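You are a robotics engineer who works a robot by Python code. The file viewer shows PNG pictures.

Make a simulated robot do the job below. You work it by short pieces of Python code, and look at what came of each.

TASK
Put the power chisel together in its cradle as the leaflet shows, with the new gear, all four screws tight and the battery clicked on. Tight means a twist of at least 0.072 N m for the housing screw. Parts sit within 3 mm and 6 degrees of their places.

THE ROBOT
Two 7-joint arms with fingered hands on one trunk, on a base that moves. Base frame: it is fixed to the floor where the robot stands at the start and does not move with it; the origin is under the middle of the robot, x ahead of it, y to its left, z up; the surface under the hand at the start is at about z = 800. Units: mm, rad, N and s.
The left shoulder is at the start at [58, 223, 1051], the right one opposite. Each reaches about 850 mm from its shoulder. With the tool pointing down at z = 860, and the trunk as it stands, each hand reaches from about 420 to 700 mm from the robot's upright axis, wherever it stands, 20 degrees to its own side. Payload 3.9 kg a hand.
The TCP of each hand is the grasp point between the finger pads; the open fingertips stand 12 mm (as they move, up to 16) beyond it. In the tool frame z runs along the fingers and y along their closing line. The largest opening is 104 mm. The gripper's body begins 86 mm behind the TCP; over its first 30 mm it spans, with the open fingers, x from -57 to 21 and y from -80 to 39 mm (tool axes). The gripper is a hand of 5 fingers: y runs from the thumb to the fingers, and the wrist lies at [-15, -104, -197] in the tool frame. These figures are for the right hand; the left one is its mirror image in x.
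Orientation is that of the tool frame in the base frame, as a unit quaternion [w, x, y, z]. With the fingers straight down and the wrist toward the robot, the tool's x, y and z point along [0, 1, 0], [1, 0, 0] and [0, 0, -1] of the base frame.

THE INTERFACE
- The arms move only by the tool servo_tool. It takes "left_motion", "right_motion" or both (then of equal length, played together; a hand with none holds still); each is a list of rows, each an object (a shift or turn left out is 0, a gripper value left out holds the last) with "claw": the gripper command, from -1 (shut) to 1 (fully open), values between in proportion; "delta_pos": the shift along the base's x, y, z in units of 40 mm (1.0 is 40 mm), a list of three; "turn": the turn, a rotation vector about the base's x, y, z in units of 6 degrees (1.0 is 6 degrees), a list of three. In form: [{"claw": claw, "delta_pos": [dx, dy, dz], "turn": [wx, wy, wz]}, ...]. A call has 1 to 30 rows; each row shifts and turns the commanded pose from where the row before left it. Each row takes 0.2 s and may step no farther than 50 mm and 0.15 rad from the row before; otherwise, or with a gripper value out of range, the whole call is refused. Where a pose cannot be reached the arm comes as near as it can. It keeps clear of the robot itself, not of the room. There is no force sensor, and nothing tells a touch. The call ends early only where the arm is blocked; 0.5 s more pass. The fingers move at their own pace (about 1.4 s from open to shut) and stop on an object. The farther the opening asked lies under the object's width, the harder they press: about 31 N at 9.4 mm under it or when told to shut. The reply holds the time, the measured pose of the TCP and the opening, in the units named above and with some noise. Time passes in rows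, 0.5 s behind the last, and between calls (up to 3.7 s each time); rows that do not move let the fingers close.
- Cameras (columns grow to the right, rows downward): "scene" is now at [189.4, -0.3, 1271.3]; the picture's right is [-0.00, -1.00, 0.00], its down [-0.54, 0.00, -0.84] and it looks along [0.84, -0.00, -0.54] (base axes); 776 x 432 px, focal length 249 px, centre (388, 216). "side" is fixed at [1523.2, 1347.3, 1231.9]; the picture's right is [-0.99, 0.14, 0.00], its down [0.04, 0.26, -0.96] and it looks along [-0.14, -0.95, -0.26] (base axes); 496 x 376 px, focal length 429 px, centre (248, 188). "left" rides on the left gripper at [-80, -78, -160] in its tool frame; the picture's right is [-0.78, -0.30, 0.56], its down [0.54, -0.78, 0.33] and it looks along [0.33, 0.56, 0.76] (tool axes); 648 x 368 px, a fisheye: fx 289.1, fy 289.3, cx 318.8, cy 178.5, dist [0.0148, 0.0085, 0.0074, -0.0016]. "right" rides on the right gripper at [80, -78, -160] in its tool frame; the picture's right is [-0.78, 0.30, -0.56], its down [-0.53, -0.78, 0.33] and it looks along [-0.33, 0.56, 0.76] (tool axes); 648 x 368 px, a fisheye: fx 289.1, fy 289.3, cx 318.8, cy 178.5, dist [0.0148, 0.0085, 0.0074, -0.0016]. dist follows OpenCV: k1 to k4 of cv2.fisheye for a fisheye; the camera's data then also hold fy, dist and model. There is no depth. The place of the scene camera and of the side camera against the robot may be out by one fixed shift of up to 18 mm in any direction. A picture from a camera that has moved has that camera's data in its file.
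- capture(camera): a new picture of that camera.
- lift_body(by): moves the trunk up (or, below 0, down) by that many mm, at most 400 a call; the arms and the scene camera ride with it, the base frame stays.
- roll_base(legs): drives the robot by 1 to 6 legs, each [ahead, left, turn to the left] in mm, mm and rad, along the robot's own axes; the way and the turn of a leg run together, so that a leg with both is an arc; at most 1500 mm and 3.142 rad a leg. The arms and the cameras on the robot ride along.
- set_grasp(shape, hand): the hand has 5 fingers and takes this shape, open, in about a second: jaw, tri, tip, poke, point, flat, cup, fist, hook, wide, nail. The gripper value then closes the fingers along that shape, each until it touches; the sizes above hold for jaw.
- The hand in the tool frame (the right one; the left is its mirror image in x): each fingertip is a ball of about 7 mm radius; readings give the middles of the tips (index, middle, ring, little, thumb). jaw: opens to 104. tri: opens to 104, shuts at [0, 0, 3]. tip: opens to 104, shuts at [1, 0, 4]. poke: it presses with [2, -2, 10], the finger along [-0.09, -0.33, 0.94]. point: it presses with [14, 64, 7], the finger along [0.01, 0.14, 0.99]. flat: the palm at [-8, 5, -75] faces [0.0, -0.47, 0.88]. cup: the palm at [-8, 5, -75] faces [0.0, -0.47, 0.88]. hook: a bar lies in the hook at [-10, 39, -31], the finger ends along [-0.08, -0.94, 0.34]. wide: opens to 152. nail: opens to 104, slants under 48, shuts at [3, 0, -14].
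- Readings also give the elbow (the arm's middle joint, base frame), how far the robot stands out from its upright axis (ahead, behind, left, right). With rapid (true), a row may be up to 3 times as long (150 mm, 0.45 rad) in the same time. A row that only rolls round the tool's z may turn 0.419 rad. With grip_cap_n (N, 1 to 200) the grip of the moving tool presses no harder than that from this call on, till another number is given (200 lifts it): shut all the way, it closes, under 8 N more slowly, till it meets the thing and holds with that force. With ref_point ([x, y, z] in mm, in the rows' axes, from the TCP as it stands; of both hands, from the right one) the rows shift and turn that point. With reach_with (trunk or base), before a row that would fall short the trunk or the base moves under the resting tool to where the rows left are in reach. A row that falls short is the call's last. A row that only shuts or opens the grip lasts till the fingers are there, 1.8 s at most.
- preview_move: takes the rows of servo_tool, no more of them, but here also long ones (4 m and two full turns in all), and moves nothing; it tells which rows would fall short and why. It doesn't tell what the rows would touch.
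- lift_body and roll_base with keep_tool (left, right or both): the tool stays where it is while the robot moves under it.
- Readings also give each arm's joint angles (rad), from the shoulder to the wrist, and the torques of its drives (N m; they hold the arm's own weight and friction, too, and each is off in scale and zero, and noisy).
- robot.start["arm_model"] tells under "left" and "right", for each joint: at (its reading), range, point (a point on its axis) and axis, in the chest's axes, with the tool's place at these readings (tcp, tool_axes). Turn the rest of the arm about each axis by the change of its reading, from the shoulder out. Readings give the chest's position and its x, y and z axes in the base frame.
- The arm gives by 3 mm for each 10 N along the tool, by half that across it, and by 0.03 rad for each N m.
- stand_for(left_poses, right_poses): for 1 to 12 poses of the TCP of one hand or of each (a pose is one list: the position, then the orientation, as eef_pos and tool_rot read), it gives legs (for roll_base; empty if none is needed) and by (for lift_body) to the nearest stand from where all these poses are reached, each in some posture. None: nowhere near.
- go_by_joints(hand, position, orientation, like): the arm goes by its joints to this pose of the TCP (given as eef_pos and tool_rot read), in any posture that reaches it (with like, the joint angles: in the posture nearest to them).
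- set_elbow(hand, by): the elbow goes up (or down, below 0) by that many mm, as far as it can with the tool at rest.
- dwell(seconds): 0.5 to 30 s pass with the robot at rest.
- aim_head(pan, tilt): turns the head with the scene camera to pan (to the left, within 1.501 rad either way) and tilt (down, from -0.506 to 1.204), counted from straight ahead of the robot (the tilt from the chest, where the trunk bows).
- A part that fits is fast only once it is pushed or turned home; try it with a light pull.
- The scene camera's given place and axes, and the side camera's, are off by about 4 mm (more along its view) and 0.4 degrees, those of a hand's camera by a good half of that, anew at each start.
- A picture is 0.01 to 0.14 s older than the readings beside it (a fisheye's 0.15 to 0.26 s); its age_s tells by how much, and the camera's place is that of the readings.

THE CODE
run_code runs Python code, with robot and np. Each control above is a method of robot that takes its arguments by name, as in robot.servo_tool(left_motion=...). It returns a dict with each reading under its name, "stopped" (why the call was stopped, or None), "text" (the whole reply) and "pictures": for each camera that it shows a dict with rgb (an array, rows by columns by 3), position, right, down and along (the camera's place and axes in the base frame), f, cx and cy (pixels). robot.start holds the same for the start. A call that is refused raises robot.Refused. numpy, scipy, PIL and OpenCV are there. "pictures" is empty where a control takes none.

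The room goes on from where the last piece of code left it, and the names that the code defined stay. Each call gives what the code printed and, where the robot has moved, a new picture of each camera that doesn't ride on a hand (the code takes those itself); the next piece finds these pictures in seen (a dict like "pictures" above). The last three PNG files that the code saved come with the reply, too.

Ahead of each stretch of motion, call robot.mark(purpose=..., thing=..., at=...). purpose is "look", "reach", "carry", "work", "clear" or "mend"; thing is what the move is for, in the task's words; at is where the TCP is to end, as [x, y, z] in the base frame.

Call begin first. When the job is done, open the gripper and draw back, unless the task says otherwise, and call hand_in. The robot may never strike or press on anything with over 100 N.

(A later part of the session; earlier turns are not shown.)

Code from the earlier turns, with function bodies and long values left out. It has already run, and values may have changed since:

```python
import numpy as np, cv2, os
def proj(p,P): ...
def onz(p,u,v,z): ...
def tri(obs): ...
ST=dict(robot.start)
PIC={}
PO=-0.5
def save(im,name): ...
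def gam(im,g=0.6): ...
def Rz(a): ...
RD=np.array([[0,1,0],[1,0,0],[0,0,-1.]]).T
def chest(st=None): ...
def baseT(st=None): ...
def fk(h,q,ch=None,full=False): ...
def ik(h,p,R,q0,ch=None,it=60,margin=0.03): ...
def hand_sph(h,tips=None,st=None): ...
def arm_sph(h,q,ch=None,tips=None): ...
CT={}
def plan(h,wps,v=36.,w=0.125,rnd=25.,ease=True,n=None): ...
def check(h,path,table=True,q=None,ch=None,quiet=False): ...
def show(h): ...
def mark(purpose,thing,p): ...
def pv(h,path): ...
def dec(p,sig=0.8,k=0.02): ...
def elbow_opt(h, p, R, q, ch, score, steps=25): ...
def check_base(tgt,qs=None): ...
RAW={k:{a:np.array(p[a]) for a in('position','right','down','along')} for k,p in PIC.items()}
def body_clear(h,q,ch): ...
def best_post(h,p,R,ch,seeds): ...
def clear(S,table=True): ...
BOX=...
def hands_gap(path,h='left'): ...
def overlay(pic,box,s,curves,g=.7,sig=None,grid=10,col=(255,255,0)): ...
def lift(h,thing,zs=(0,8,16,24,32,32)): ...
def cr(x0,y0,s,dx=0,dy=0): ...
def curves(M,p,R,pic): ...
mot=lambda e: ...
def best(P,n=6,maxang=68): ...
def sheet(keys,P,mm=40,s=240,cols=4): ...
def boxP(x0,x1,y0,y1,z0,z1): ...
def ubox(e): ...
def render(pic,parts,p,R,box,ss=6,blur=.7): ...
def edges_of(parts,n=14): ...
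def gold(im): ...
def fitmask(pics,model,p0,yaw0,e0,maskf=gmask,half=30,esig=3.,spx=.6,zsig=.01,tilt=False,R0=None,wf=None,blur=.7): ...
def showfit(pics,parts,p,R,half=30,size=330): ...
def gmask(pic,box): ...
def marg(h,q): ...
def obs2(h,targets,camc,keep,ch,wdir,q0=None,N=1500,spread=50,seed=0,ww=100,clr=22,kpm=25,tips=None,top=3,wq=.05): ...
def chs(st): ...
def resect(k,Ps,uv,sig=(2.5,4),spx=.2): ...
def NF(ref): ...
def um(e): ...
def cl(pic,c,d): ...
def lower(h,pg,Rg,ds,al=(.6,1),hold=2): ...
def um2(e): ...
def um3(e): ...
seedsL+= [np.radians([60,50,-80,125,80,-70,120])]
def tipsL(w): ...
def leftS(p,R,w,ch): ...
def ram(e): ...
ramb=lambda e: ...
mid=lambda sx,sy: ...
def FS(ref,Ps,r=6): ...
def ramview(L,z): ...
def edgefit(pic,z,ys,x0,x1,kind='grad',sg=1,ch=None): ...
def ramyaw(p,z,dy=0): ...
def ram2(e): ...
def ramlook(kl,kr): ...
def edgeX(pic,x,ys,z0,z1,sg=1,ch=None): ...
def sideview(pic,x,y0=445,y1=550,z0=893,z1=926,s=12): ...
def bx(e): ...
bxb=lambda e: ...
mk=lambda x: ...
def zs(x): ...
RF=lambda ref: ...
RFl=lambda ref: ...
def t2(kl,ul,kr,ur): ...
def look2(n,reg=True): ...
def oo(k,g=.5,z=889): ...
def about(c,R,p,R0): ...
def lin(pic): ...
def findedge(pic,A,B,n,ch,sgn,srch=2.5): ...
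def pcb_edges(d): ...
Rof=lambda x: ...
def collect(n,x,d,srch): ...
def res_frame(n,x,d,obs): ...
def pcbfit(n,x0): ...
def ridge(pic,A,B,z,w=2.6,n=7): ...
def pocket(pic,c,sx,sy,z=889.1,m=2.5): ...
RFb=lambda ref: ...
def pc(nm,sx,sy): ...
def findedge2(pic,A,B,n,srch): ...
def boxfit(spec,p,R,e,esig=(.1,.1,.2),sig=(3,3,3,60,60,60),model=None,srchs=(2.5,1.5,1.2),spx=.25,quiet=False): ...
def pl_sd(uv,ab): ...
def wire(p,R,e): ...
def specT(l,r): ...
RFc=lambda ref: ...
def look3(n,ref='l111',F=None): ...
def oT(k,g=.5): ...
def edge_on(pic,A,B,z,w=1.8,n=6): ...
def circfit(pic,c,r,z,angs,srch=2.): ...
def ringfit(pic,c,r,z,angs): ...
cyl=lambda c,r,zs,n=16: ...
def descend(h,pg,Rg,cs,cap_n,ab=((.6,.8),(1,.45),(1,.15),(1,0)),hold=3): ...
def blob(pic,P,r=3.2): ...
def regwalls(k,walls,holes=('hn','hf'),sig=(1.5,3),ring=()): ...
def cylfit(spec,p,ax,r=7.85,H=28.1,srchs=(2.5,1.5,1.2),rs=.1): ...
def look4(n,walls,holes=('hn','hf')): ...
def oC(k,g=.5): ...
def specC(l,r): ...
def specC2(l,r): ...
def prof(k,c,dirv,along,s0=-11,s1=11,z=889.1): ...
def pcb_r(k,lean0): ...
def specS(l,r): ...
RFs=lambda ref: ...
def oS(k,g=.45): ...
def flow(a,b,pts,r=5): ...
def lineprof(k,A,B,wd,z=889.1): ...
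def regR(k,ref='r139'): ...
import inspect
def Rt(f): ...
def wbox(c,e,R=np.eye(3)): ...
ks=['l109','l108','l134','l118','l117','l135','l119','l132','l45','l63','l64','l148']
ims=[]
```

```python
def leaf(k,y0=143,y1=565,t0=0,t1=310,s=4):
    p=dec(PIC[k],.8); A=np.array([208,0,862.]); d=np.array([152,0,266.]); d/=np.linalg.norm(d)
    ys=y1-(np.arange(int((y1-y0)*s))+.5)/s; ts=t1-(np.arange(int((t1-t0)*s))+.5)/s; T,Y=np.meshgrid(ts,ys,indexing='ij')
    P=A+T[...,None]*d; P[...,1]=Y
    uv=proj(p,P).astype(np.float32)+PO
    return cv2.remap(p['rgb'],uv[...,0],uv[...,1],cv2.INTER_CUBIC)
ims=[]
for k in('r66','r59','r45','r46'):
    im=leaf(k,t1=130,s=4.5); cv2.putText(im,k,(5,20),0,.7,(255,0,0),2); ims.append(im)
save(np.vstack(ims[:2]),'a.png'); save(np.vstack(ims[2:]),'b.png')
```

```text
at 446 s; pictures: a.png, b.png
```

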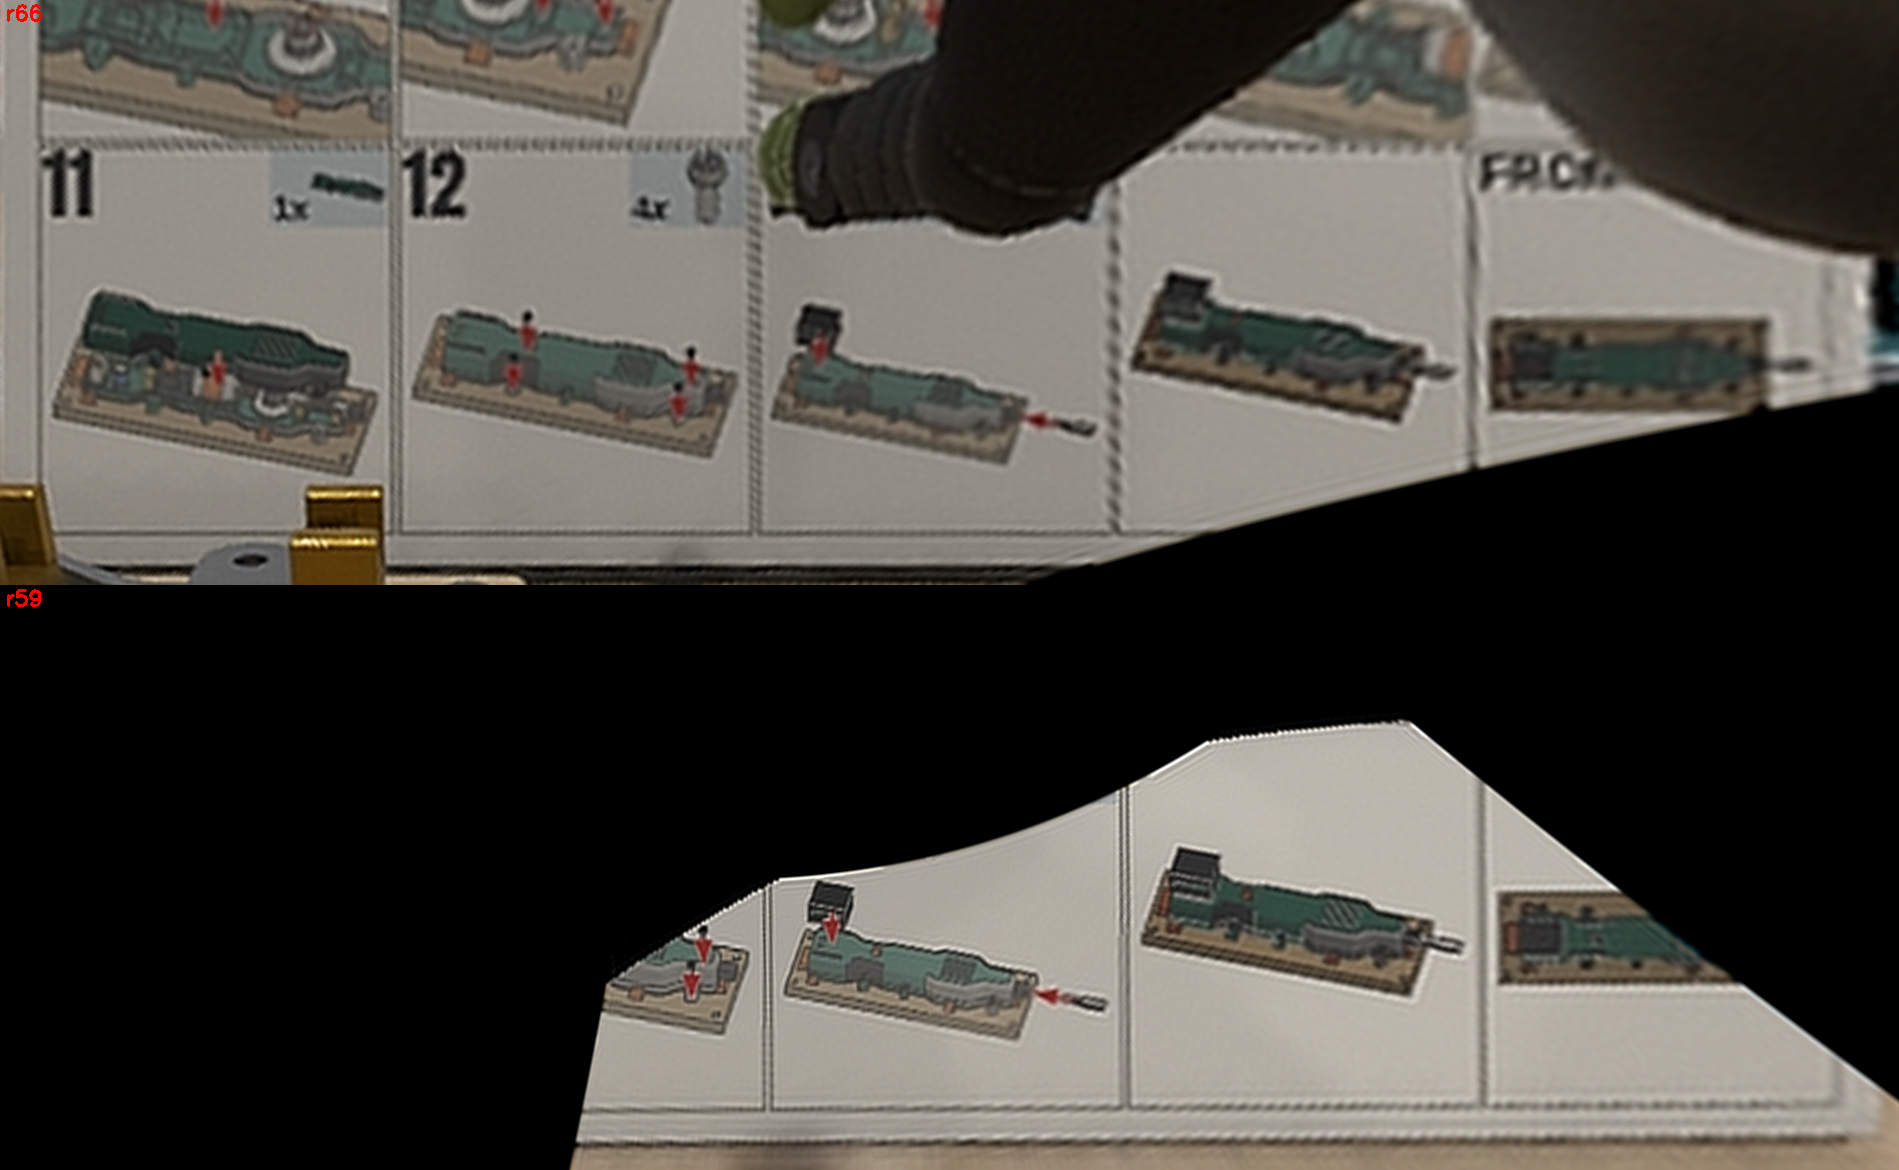

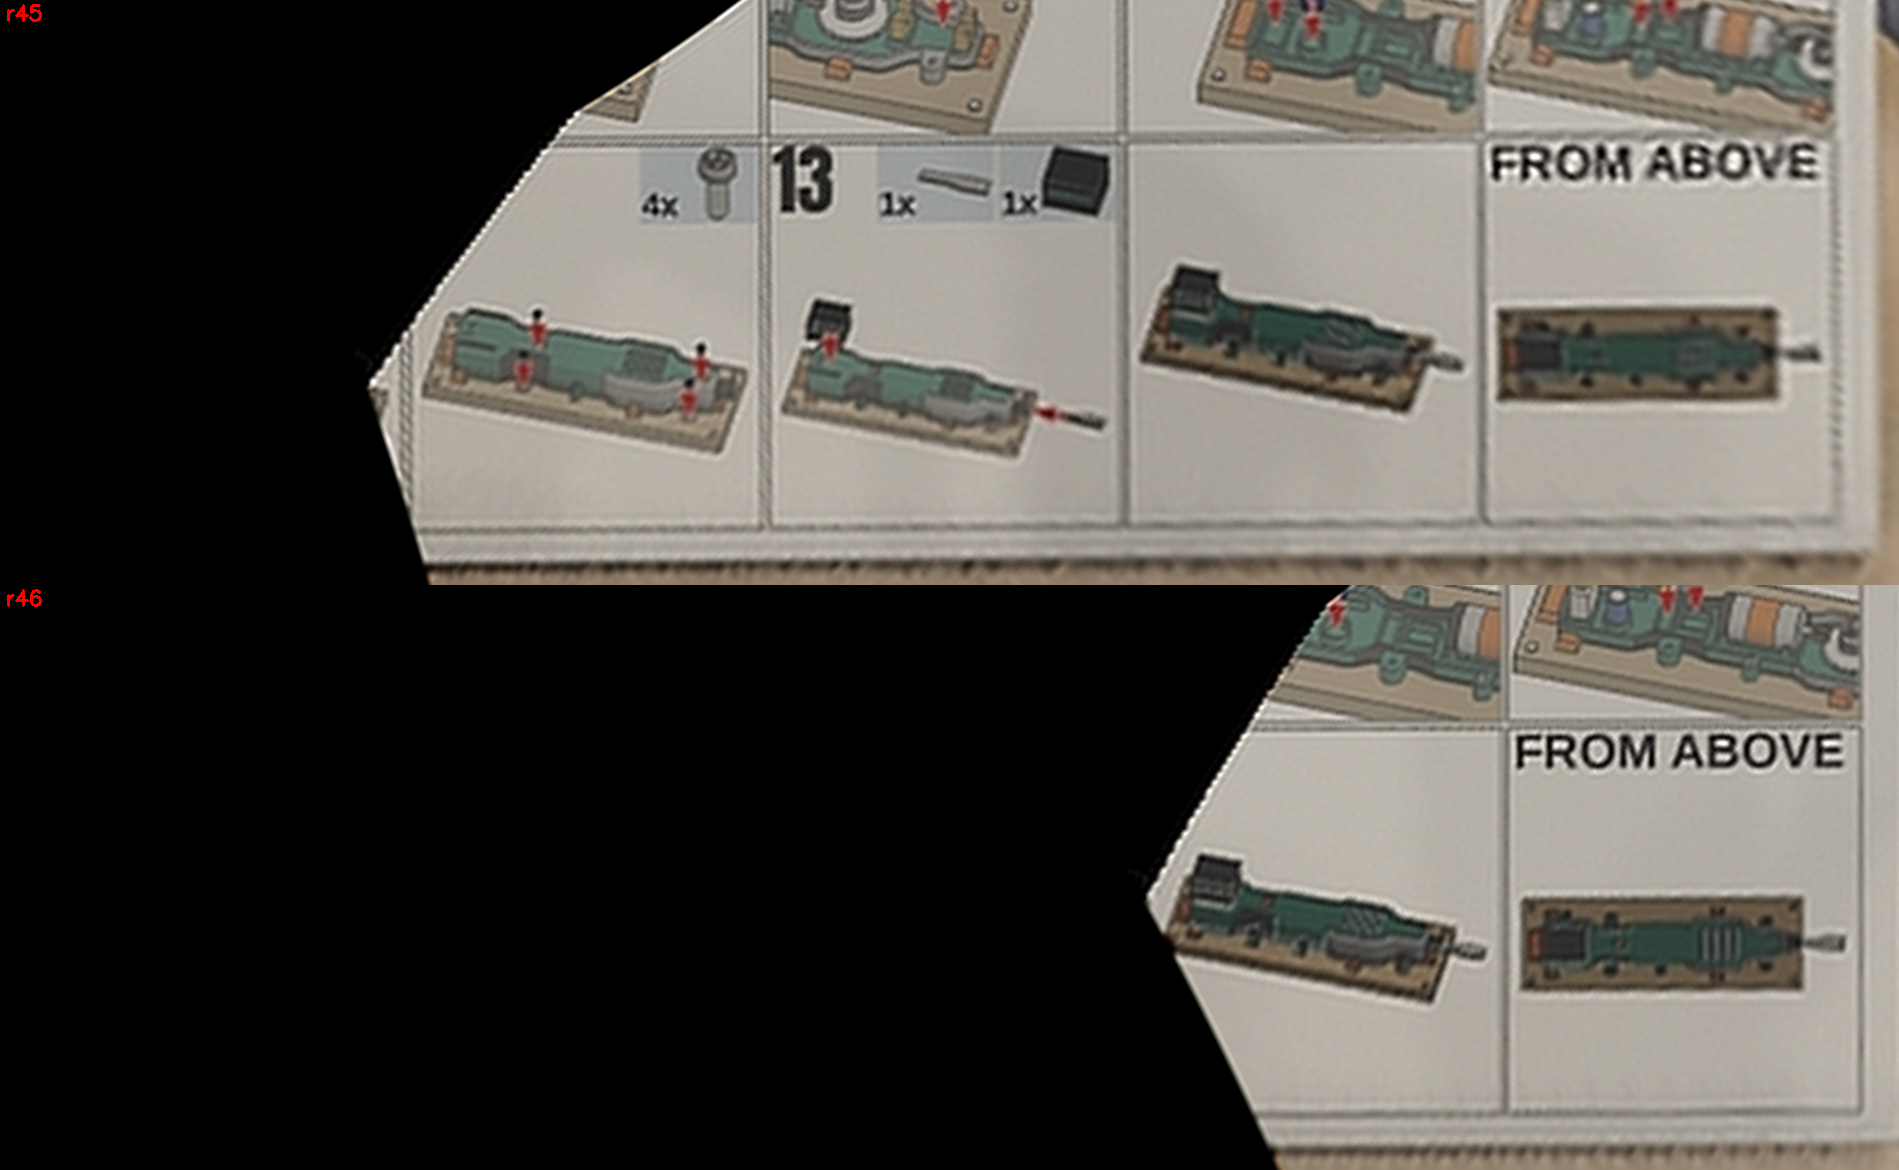

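```python
save(overlay(PIC['l108'],(380,140,648,368),5,[],g=.8,grid=20),'a.png')
save(np.hstack([overlay(PIC['l117'],(470,0,630,368),4,[],g=.8,grid=20),overlay(PIC['l119'],(430,0,648,368),4,[],g=.8,grid=20)]),'b.png')
save(np.vstack([overlay(PIC['l135'],(230,0,490,150),5,[],g=.8,grid=20),overlay(PIC['l63'],(388,140,648,290),5,[],g=.8,grid=20)]),'c.png')
for k in('l108','l110','l117','l119','l135','l134','l63','l64','l148','l45'): print(k,PIC[k]['position'],k in RAW)
```

```text
l108 [ 377.3  727.5 1076.5] True
l110 [ 373.2  725.8 1076.9] True
l117 [ 402.4  828.9 1075.5] True
l119 [ 406.9  847.7 1072.6] True
l135 [ 171.7  687.7 1066.9] True
l134 [ 171.3  686.8 1043.3] True
l63 [ 308.9  916.6 1144.2] False
l64 [ 425.2  969.5 1145.7] False
l148 [ 401.2 1191.5 1076.1] True
l45 [ 155.6  810.9 1103.6] True
at 446 s; pictures: a.png, b.png, c.png
```

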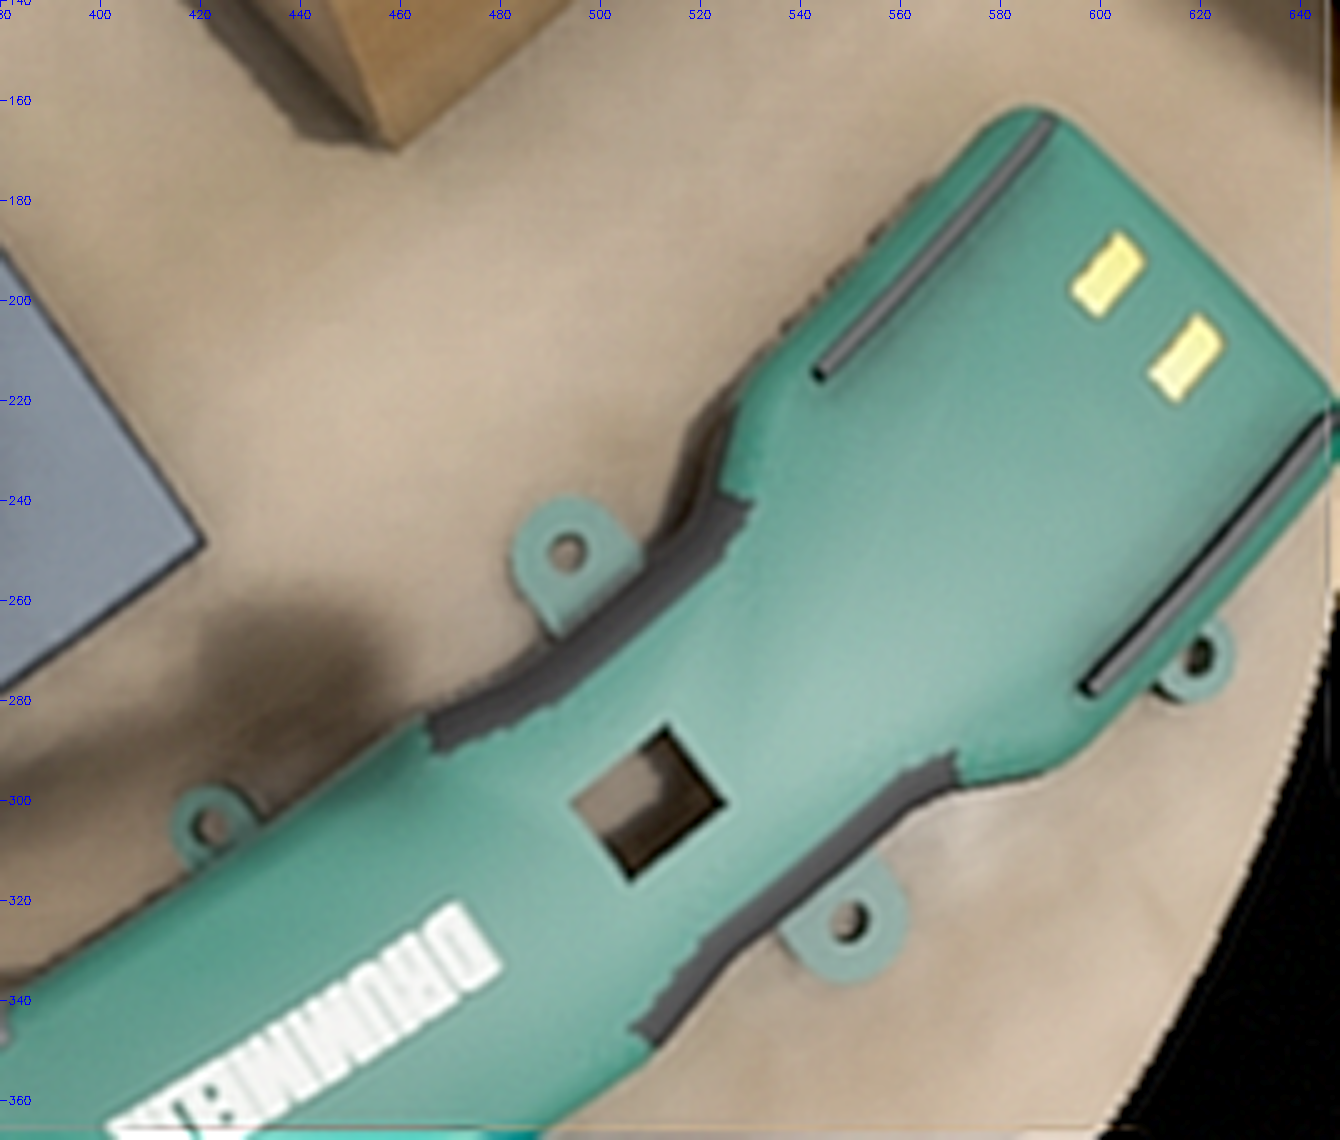

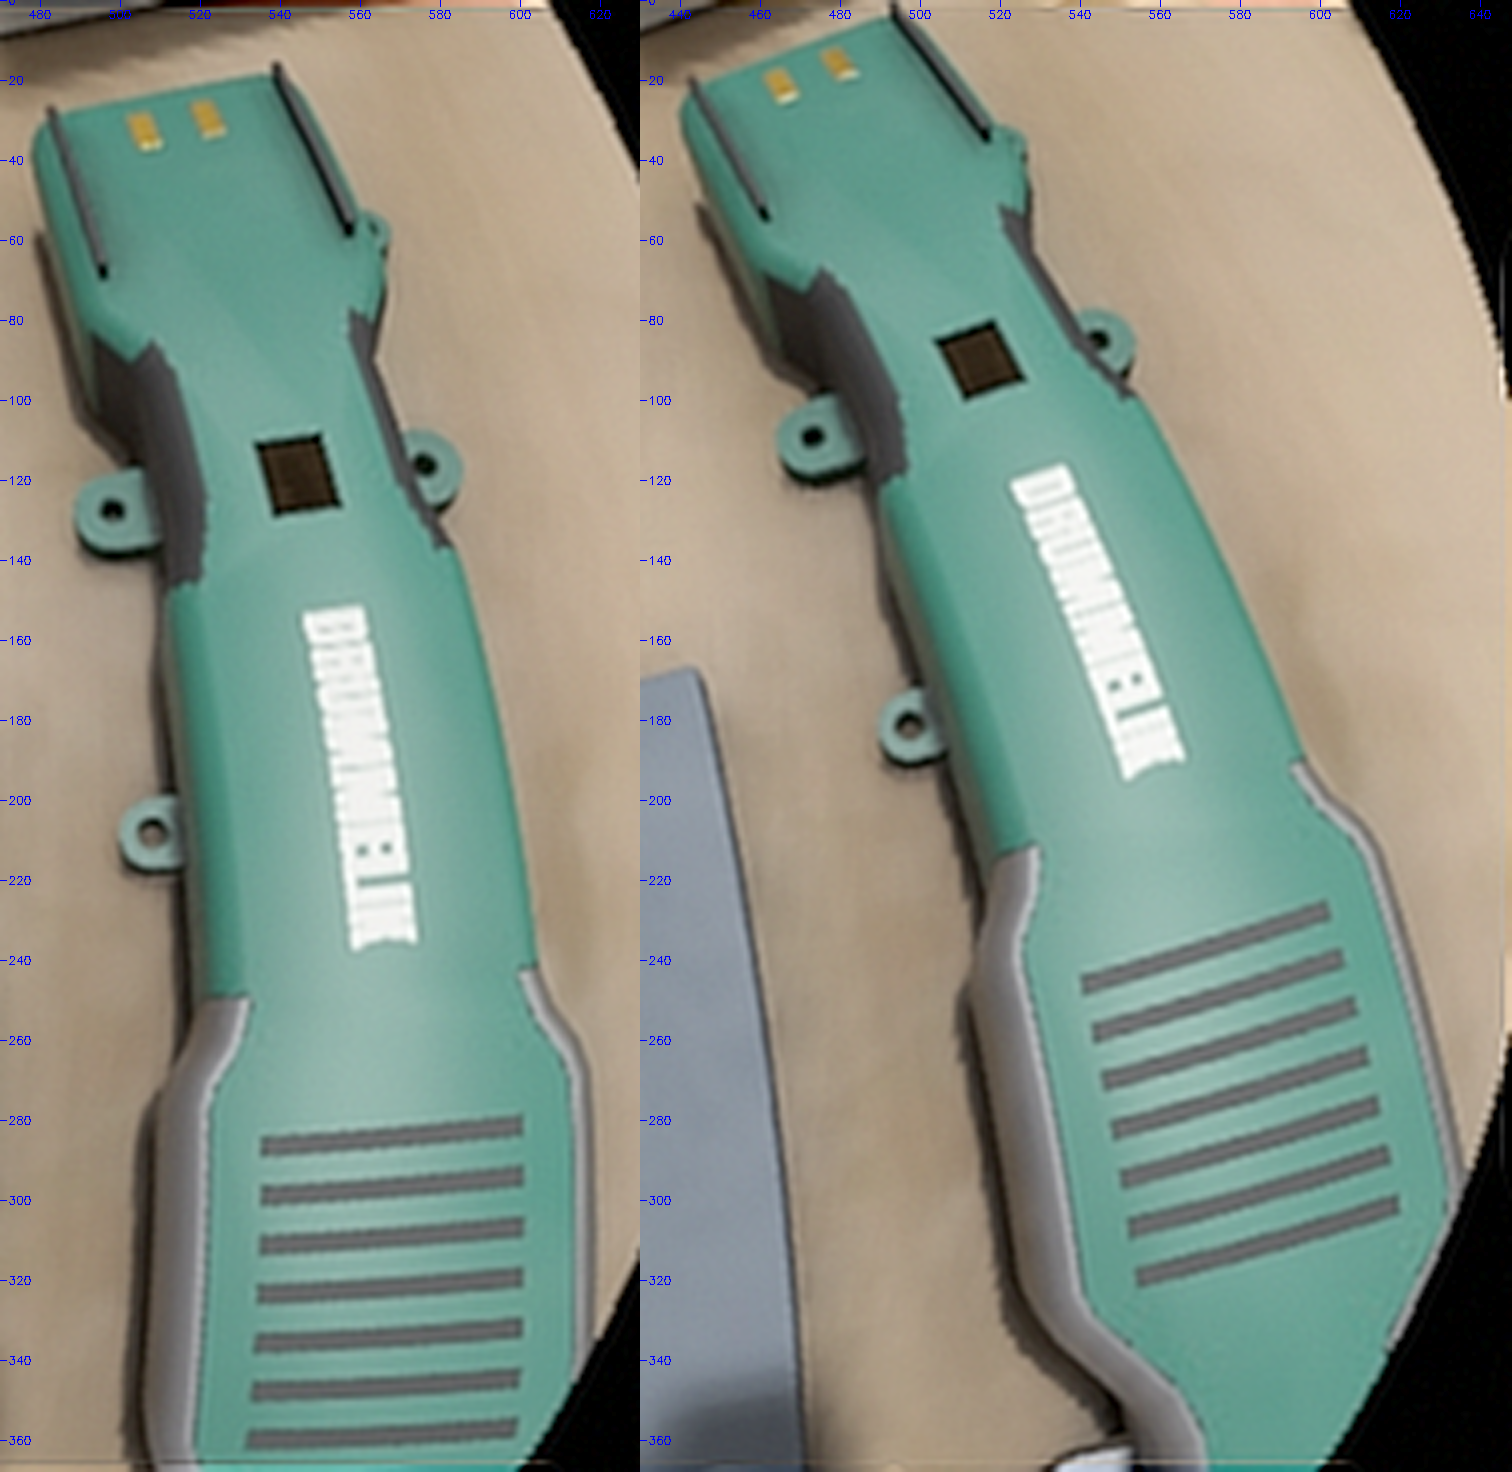

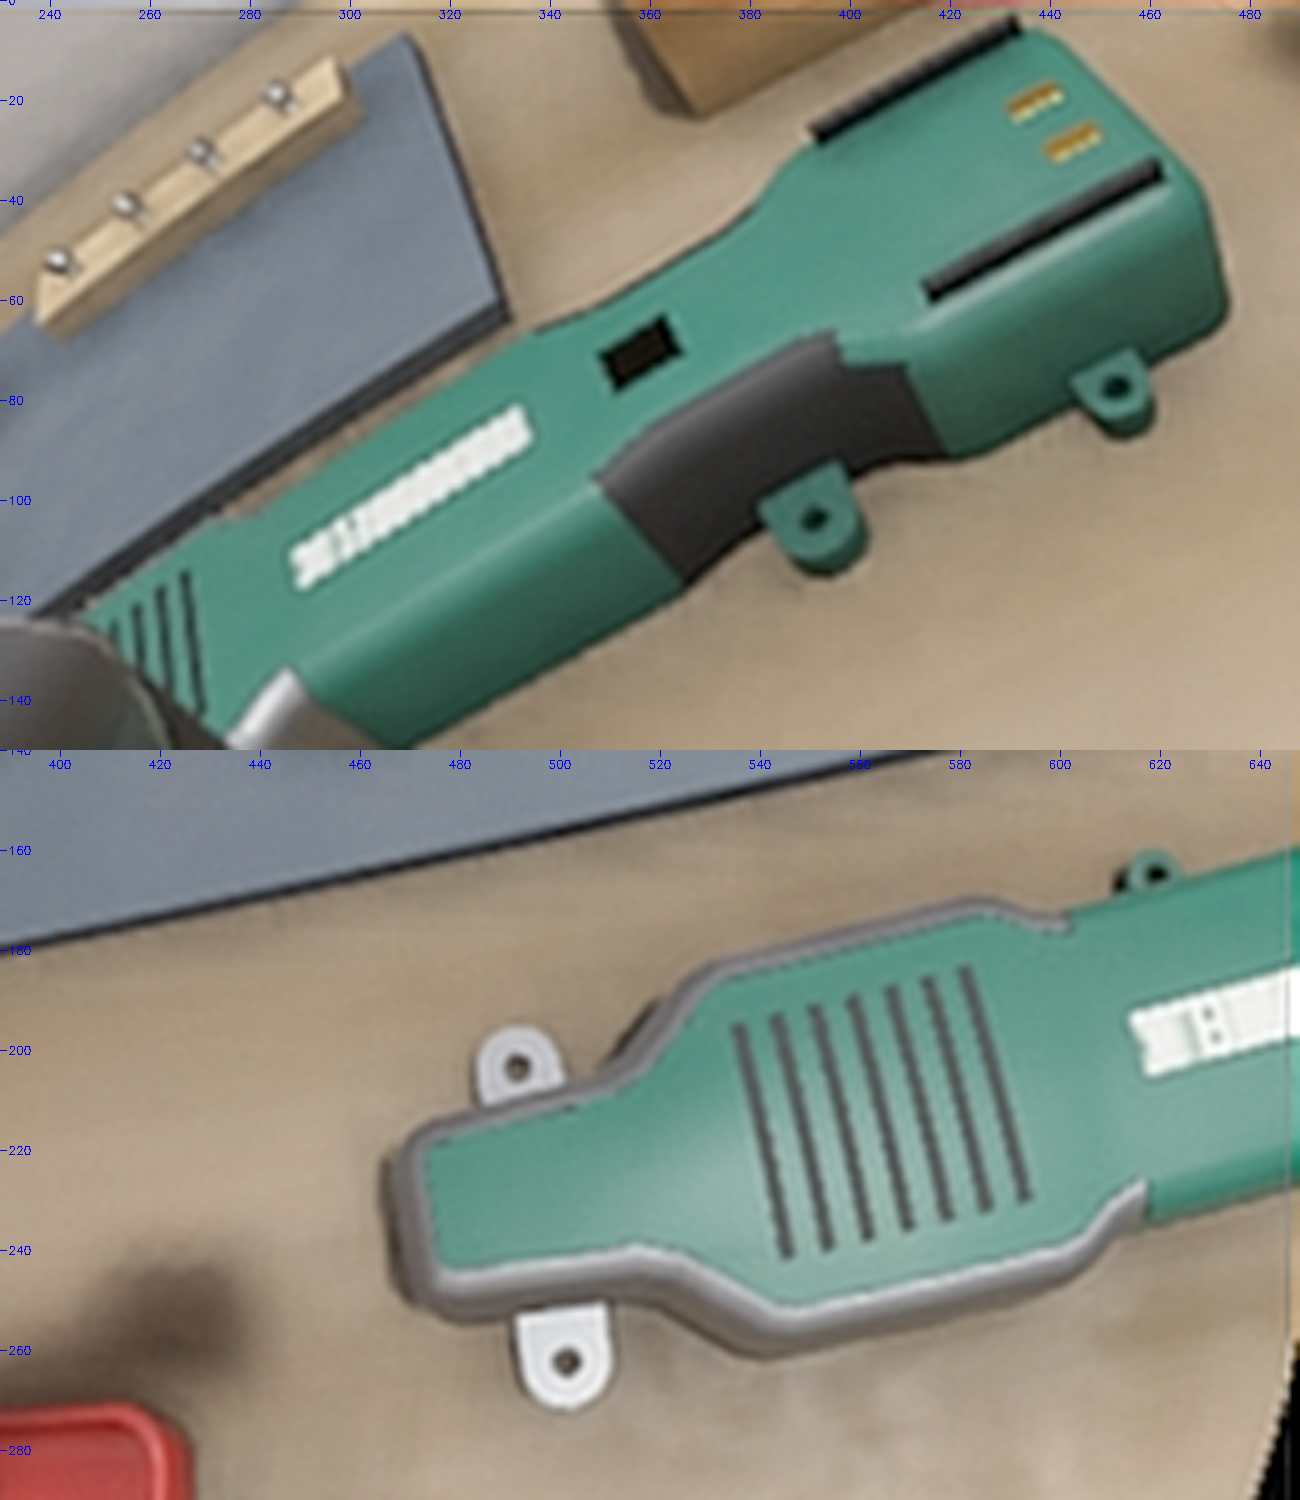

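```python
cA=cr(380,140,5); cB=cr(470,0,4); cC=cr(430,0,4,640); cD=cr(230,0,5); cE=cr(388,140,5,0,750)
K={'l108':cA,'l117':cB,'l119':cC,'l135':cD,'l63':cE}
CK={'hX+':{'l108':(567,551),'l117':(113,510),'l119':(812,437)},
'hX-':{'l108':(850,920),'l117':(425,466),'l119':(1098,340),'l135':(815,519)},
'dX+':{'l108':(211,828),'l117':(152,833),'l119':(910,725),'l63':(1153,874)},
'dX-':{'l108':(1195,657),'l135':(1116,386)},
'w1':{'l108':(667,722),'l117':(254,442),'l119':(934,340),'l135':(665,314)},
'w2':{'l108':(728,802),'l117':(322,433),'l119':(995,319),'l135':(685,353)},
'w3':{'l108':(630,884),'l117':(343,506),'l119':(1027,380),'l135':(616,393)},
'w4':{'l108':(569,802),'l117':(273,517),'l119':(966,401),'l135':(598,354)},
'c+':{'l108':(1107,274),'l117':(144,131),'l119':(781,85),'l135':(1034,102)},
'c-':{'l108':(1186,358),'l117':(208,118),'l119':(840,64),'l135':(1073,141)},
'rail+f':{'l108':(823,370),'l117':(103,265),'l119':(765,208),'l135':(812,128)},
'rail-f':{'l108':(1094,686),'l117':(349,222),'l119':(986,128),'l135':(925,284)},
'rail+r':{'l108':(1050,118),'l117':(51,109),'l119':(692,80),'l135':(1012,17)},
'rail-r':{'l117':(277,64),'l119':(894,5),'l135':(1157,160)},
'txt1':{'l108':(458,900),'l117':(302,611),'l119':(1010,481),'l135':(521,404)},
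'txt2':{'l108':(504,967),'l117':(362,605),'l119':(1065,463),'l135':(533,437)},
'txt3':{'l117':(417,942),'l119':(1187,760),'l135':(301,591),'l63':(1147,1077)},
'txt4':{'l117':(352,950),'l119':(1127,781),'l135':(289,551),'l63':(1129,1015)},
}
LP={}
for n,d in CK.items():
    P,r=tri([(PIC[k],*K[k]([uv])[0]) for k,uv in d.items()]); LP[n]=P; print(n,P,np.abs(r).max().round(1))
for n,uv in(('fX+',(517,1068)),('fX-',(567,1362))):
    print(n,[onz(PIC['l63'],*cE([uv])[0],z) for z in(865,867)])
```

```text
hX+ [396.  716.2 870. ] 1.2
hX- [333.1 713.3 870.1] 1.3
dX+ [394.1 778.4 869.2] 1.3
dX- [330.5 656.4 869.8] 1.0
w1 [370.3 719.8 895.1] 1.5
w2 [358.3 719.3 895.2] 1.7
w3 [357.6 733.4 895.5] 1.4
w4 [369.6 734.1 895.3] 1.6
c+ [374.7 643.9 894.6] 1.4
c- [360.8 643.3 894.7] 1.6
rail+f [390.4 680.8 899.3] 1.8
rail-f [342.  678.3 898.7] 1.6
rail+r [392.6 637.8 899.4] 1.2
rail-r [343.2 635.  899. ] 1.6
txt1 [367.7 750.9 895.6] 1.6
txt2 [357.8 750.6 895.8] 1.9
txt3 [354.7 803.1 895.6] 1.1
txt4 [364.9 804.  896.7] 1.3
fX+ [array([383.2, 911.5, 865. ]), array([382.7, 911.5, 867. ])]
fX- [array([327.8, 908.4, 865. ]), array([327.7, 908.5, 867. ])]
at 446 s; pictures: none, as the robot has not moved
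```

```python
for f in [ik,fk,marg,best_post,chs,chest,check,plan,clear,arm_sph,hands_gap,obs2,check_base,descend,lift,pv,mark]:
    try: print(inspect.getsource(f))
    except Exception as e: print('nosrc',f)
print(BOX, seedsL[:2], baseT() if callable(baseT) else baseT)
```

```text
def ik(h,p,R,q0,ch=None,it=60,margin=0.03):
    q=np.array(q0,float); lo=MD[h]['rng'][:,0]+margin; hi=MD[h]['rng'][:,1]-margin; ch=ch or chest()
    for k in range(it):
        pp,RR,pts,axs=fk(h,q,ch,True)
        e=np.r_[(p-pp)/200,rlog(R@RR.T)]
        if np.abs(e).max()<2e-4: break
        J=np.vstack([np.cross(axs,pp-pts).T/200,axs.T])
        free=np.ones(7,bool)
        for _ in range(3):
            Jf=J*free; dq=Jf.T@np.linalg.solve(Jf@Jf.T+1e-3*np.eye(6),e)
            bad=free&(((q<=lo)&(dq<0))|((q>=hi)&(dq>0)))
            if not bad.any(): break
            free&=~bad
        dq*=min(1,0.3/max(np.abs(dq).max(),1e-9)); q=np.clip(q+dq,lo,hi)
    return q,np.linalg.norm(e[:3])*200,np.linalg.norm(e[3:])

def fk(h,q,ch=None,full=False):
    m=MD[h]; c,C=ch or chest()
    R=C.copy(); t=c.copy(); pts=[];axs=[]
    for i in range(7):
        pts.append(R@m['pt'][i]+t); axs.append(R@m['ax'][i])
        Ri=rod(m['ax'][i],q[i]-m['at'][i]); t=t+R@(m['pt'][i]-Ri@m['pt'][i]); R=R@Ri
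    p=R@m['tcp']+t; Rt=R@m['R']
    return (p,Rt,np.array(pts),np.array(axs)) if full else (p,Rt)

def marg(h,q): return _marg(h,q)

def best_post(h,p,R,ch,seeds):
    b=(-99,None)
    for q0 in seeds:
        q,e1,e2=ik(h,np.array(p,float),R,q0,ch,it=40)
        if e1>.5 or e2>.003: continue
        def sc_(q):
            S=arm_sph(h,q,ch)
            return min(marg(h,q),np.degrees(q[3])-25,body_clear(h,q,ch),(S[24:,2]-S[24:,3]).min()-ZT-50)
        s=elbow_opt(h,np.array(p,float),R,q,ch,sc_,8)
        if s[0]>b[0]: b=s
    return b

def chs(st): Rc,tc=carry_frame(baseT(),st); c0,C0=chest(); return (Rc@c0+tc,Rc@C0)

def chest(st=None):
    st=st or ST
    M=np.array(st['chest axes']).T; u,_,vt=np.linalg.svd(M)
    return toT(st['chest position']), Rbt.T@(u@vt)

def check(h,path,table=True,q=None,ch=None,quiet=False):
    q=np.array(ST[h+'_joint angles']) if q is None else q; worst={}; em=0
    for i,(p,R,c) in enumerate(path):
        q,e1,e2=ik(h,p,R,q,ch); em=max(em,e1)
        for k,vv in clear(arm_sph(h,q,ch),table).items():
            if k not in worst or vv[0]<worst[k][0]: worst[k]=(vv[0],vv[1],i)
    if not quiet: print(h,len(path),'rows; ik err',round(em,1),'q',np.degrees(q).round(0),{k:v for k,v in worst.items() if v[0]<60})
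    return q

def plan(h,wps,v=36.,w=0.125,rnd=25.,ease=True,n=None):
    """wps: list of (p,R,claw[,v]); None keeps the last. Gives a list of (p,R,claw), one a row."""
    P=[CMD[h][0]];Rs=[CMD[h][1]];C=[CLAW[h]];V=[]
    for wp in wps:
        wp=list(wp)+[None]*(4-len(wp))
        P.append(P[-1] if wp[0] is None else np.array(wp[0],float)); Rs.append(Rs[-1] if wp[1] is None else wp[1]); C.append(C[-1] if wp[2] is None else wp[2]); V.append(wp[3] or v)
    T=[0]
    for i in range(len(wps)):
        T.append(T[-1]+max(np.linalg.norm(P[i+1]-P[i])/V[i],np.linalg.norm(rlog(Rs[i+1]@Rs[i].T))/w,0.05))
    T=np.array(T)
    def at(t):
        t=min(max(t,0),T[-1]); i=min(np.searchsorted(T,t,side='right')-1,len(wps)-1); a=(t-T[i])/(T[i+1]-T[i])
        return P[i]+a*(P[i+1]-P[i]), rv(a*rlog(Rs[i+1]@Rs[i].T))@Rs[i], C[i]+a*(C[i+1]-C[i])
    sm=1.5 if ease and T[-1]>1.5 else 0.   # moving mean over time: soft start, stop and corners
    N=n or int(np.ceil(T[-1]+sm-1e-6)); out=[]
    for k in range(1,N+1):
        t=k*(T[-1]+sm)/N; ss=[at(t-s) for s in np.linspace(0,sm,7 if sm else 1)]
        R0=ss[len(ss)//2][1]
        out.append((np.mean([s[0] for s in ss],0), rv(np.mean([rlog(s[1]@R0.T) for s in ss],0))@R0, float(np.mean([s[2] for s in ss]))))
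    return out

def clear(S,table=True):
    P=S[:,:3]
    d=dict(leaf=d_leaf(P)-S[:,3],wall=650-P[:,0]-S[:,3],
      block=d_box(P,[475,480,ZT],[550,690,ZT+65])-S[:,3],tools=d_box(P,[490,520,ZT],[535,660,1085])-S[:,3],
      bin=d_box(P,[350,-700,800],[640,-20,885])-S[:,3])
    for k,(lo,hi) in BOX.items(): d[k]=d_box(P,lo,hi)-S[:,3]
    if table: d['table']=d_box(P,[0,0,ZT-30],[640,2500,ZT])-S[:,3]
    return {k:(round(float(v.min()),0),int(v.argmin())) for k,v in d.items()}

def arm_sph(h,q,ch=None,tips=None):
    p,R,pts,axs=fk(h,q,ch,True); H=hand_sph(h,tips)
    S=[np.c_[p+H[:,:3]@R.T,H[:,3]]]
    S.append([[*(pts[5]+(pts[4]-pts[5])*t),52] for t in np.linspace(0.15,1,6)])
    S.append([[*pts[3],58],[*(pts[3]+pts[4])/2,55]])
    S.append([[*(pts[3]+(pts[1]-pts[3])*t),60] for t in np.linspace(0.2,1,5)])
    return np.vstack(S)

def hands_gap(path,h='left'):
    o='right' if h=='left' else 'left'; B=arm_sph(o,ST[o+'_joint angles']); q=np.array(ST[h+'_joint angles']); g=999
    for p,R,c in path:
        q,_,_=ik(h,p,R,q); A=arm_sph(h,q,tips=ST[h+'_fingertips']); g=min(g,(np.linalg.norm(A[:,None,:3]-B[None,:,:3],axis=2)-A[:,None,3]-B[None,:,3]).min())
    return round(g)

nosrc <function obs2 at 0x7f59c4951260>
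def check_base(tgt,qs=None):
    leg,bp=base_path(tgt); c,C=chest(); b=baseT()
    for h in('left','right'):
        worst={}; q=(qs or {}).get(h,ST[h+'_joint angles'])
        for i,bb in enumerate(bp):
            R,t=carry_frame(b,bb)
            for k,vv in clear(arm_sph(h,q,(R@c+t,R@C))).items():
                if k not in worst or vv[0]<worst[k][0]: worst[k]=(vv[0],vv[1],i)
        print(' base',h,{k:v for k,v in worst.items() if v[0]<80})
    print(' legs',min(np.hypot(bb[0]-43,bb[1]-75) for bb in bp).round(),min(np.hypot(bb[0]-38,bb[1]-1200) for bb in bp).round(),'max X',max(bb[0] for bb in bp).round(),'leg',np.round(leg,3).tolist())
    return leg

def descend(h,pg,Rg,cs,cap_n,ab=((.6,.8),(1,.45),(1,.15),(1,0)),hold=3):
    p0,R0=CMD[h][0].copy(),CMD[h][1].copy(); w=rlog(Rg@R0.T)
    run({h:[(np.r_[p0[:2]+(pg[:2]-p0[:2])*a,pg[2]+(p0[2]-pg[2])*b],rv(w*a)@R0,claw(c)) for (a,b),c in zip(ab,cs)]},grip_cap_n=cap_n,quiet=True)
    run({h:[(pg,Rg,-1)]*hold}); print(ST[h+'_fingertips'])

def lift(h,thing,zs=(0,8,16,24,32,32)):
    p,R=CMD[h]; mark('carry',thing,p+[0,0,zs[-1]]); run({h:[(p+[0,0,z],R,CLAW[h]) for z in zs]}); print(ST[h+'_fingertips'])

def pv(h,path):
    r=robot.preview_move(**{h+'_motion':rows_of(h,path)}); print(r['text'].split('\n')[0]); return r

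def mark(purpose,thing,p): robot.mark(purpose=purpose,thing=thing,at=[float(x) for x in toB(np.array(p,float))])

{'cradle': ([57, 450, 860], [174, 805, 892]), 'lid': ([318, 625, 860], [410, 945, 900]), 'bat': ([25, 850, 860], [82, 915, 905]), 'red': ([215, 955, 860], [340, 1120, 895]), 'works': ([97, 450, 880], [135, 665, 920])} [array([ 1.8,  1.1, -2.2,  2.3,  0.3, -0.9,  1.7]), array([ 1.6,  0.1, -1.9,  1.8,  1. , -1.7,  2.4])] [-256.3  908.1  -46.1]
at 446 s; pictures: none, as the robot has not moved
```

```python
print(len(seedsL), chest()[0])
import time
rng=np.random.default_rng(0)
SL=list(seedsL)+[np.radians(x) for x in([60,60,-90,80,0,-60,0],[80,80,-120,90,60,-90,-60],[90,90,-130,100,-90,90,90],[70,70,-100,80,-150,90,150],[100,100,-130,100,100,-90,-120],[90,60,-110,100,120,-80,60])]
t0=time.time()
for st in([-256.3,908.1,-46.1],):
    ch=chs(st)
    for nm,P in(('pick',[361,783,885]),('mid',[230,760,990]),('place',[116,624,915])):
        out=[]
        for yaw in range(-180,181,45):
            s,q=best_post('left',P,Rz(yaw)@RD,ch,SL)[:2]
            out.append((yaw,round(float(s)),None if q is None else np.degrees(q).round().astype(int).tolist()))
        print(st,nm); [print('   ',o) for o in out]
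print(time.time()-t0)
```

```text
4 [-272.3  923.7 1213.9]
[-256.3, 908.1, -46.1] pick
    (-180, -99, None)
    (-135, 26, [71, 48, -77, 51, -62, 80, 87])
    (-90, 55, [46, 57, -45, 80, 88, -59, -37])
    (-45, 47, [29, 50, -26, 97, 41, -68, 25])
    (0, 41, [85, 54, -106, 97, 45, -74, 103])
    (45, 26, [94, 37, -121, 80, -109, 89, -43])
    (90, 18, [92, 24, -128, 51, -78, 97, -23])
    (135, -99, None)
    (180, -99, None)
[-256.3, 908.1, -46.1] mid
    (-180, 28, [104, 43, -118, 76, -40, 87, 68])
    (-135, 49, [91, 60, -95, 93, -57, 66, 115])
    (-90, 31, [50, 63, -44, 113, 79, -67, -3])
    (-45, 19, [38, 48, -30, 125, 40, -95, 45])
    (0, 24, [110, 45, -118, 120, 62, -90, 122])
    (45, 19, [115, 29, -128, 103, -89, 96, -24])
    (90, 14, [114, 23, -133, 83, -62, 99, 0])
    (135, 16, [109, 28, -130, 71, -44, 99, 30])
    (180, 28, [104, 43, -118, 76, -40, 87, 68])
[-256.3, 908.1, -46.1] place
    (-180, 39, [89, 21, -107, 66, -46, 76, 80])
    (-135, 54, [78, 37, -90, 90, 106, -54, -46])
    (-90, 36, [44, 31, -48, 108, 48, -75, 10])
    (-45, 32, [74, 32, -90, 112, 37, -83, 85])
    (0, 27, [100, 11, -120, 100, 68, -88, 139])
    (45, 21, [102, -1, -126, 78, -81, 93, -17])
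    (90, 15, [98, -4, -129, 56, -56, 100, 6])
    (135, 20, [95, 3, -127, 51, -38, 95, 37])
    (180, 39, [89, 21, -107, 66, -46, 76, 80])
8.60294771194458
at 446 s; pictures: none, as the robot has not moved
```

```python
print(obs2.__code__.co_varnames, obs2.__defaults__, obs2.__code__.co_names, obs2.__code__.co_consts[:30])
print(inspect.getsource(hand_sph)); print(hand_sph('right').round()); print(ST['right_fingertips'],ST['left_fingertips'])
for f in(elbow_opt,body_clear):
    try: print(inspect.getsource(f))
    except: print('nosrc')
print(CT['right']); show('right')
save(gam(PIC['r154']['rgb'],.8),'a.png')
```

```text
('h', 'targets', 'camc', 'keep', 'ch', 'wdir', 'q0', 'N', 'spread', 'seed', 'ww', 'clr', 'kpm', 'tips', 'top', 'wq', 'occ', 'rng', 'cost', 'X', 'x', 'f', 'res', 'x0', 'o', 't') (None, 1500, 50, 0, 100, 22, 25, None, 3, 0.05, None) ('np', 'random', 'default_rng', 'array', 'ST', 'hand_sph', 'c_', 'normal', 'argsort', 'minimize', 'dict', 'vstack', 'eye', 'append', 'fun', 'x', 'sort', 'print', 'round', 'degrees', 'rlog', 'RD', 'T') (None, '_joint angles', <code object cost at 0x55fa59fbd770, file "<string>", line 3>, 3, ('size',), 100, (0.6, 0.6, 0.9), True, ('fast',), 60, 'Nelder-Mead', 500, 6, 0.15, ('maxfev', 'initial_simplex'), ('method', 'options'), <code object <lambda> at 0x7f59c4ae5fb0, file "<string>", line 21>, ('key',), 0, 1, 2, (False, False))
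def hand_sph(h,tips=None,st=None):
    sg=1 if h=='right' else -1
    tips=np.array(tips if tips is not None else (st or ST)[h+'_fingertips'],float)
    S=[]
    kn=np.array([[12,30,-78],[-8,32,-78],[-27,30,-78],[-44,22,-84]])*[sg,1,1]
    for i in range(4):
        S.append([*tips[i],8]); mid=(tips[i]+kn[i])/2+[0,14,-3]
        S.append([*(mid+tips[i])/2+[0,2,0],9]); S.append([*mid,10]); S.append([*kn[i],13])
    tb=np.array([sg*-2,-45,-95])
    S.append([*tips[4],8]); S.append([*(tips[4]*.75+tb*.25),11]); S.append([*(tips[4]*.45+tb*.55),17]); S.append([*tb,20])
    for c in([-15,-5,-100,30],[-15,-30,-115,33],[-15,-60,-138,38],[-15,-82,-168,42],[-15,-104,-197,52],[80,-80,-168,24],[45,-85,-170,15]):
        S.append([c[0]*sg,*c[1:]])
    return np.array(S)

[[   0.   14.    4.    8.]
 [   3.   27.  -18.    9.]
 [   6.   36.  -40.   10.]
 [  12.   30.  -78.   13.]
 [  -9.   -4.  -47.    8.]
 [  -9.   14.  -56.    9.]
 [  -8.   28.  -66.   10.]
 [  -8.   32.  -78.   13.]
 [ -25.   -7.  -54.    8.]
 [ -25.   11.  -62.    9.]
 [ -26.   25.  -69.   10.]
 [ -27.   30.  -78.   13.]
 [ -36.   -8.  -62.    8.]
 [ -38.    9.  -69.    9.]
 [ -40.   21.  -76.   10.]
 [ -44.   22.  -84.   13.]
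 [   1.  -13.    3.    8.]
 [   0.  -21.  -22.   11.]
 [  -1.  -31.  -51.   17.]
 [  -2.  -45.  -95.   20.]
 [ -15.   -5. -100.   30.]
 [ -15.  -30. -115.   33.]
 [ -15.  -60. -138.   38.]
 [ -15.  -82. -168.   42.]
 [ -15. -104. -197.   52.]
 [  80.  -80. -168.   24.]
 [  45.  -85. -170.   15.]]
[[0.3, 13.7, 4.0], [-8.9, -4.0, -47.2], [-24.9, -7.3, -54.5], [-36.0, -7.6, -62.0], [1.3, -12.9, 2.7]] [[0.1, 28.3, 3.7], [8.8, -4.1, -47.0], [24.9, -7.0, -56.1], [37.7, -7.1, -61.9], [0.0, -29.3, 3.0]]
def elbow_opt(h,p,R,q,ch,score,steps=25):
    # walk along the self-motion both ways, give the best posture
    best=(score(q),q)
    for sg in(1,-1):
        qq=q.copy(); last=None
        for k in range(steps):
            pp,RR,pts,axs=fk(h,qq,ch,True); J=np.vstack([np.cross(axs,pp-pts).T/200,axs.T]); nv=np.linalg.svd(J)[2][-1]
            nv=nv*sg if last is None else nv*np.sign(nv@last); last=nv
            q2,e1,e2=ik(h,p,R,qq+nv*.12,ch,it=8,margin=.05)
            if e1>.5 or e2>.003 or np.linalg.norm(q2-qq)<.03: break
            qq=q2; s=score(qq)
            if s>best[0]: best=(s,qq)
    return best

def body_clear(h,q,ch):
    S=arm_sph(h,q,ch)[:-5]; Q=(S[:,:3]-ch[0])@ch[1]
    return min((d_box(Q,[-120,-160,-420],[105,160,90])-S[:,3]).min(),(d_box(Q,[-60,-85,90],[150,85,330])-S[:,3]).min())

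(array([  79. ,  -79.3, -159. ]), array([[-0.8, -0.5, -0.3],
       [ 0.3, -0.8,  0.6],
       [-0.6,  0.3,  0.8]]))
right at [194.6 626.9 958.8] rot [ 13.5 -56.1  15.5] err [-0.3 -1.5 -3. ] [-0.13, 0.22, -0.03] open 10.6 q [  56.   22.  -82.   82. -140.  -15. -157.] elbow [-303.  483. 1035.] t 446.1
at 446 s; pictures: a.png
```

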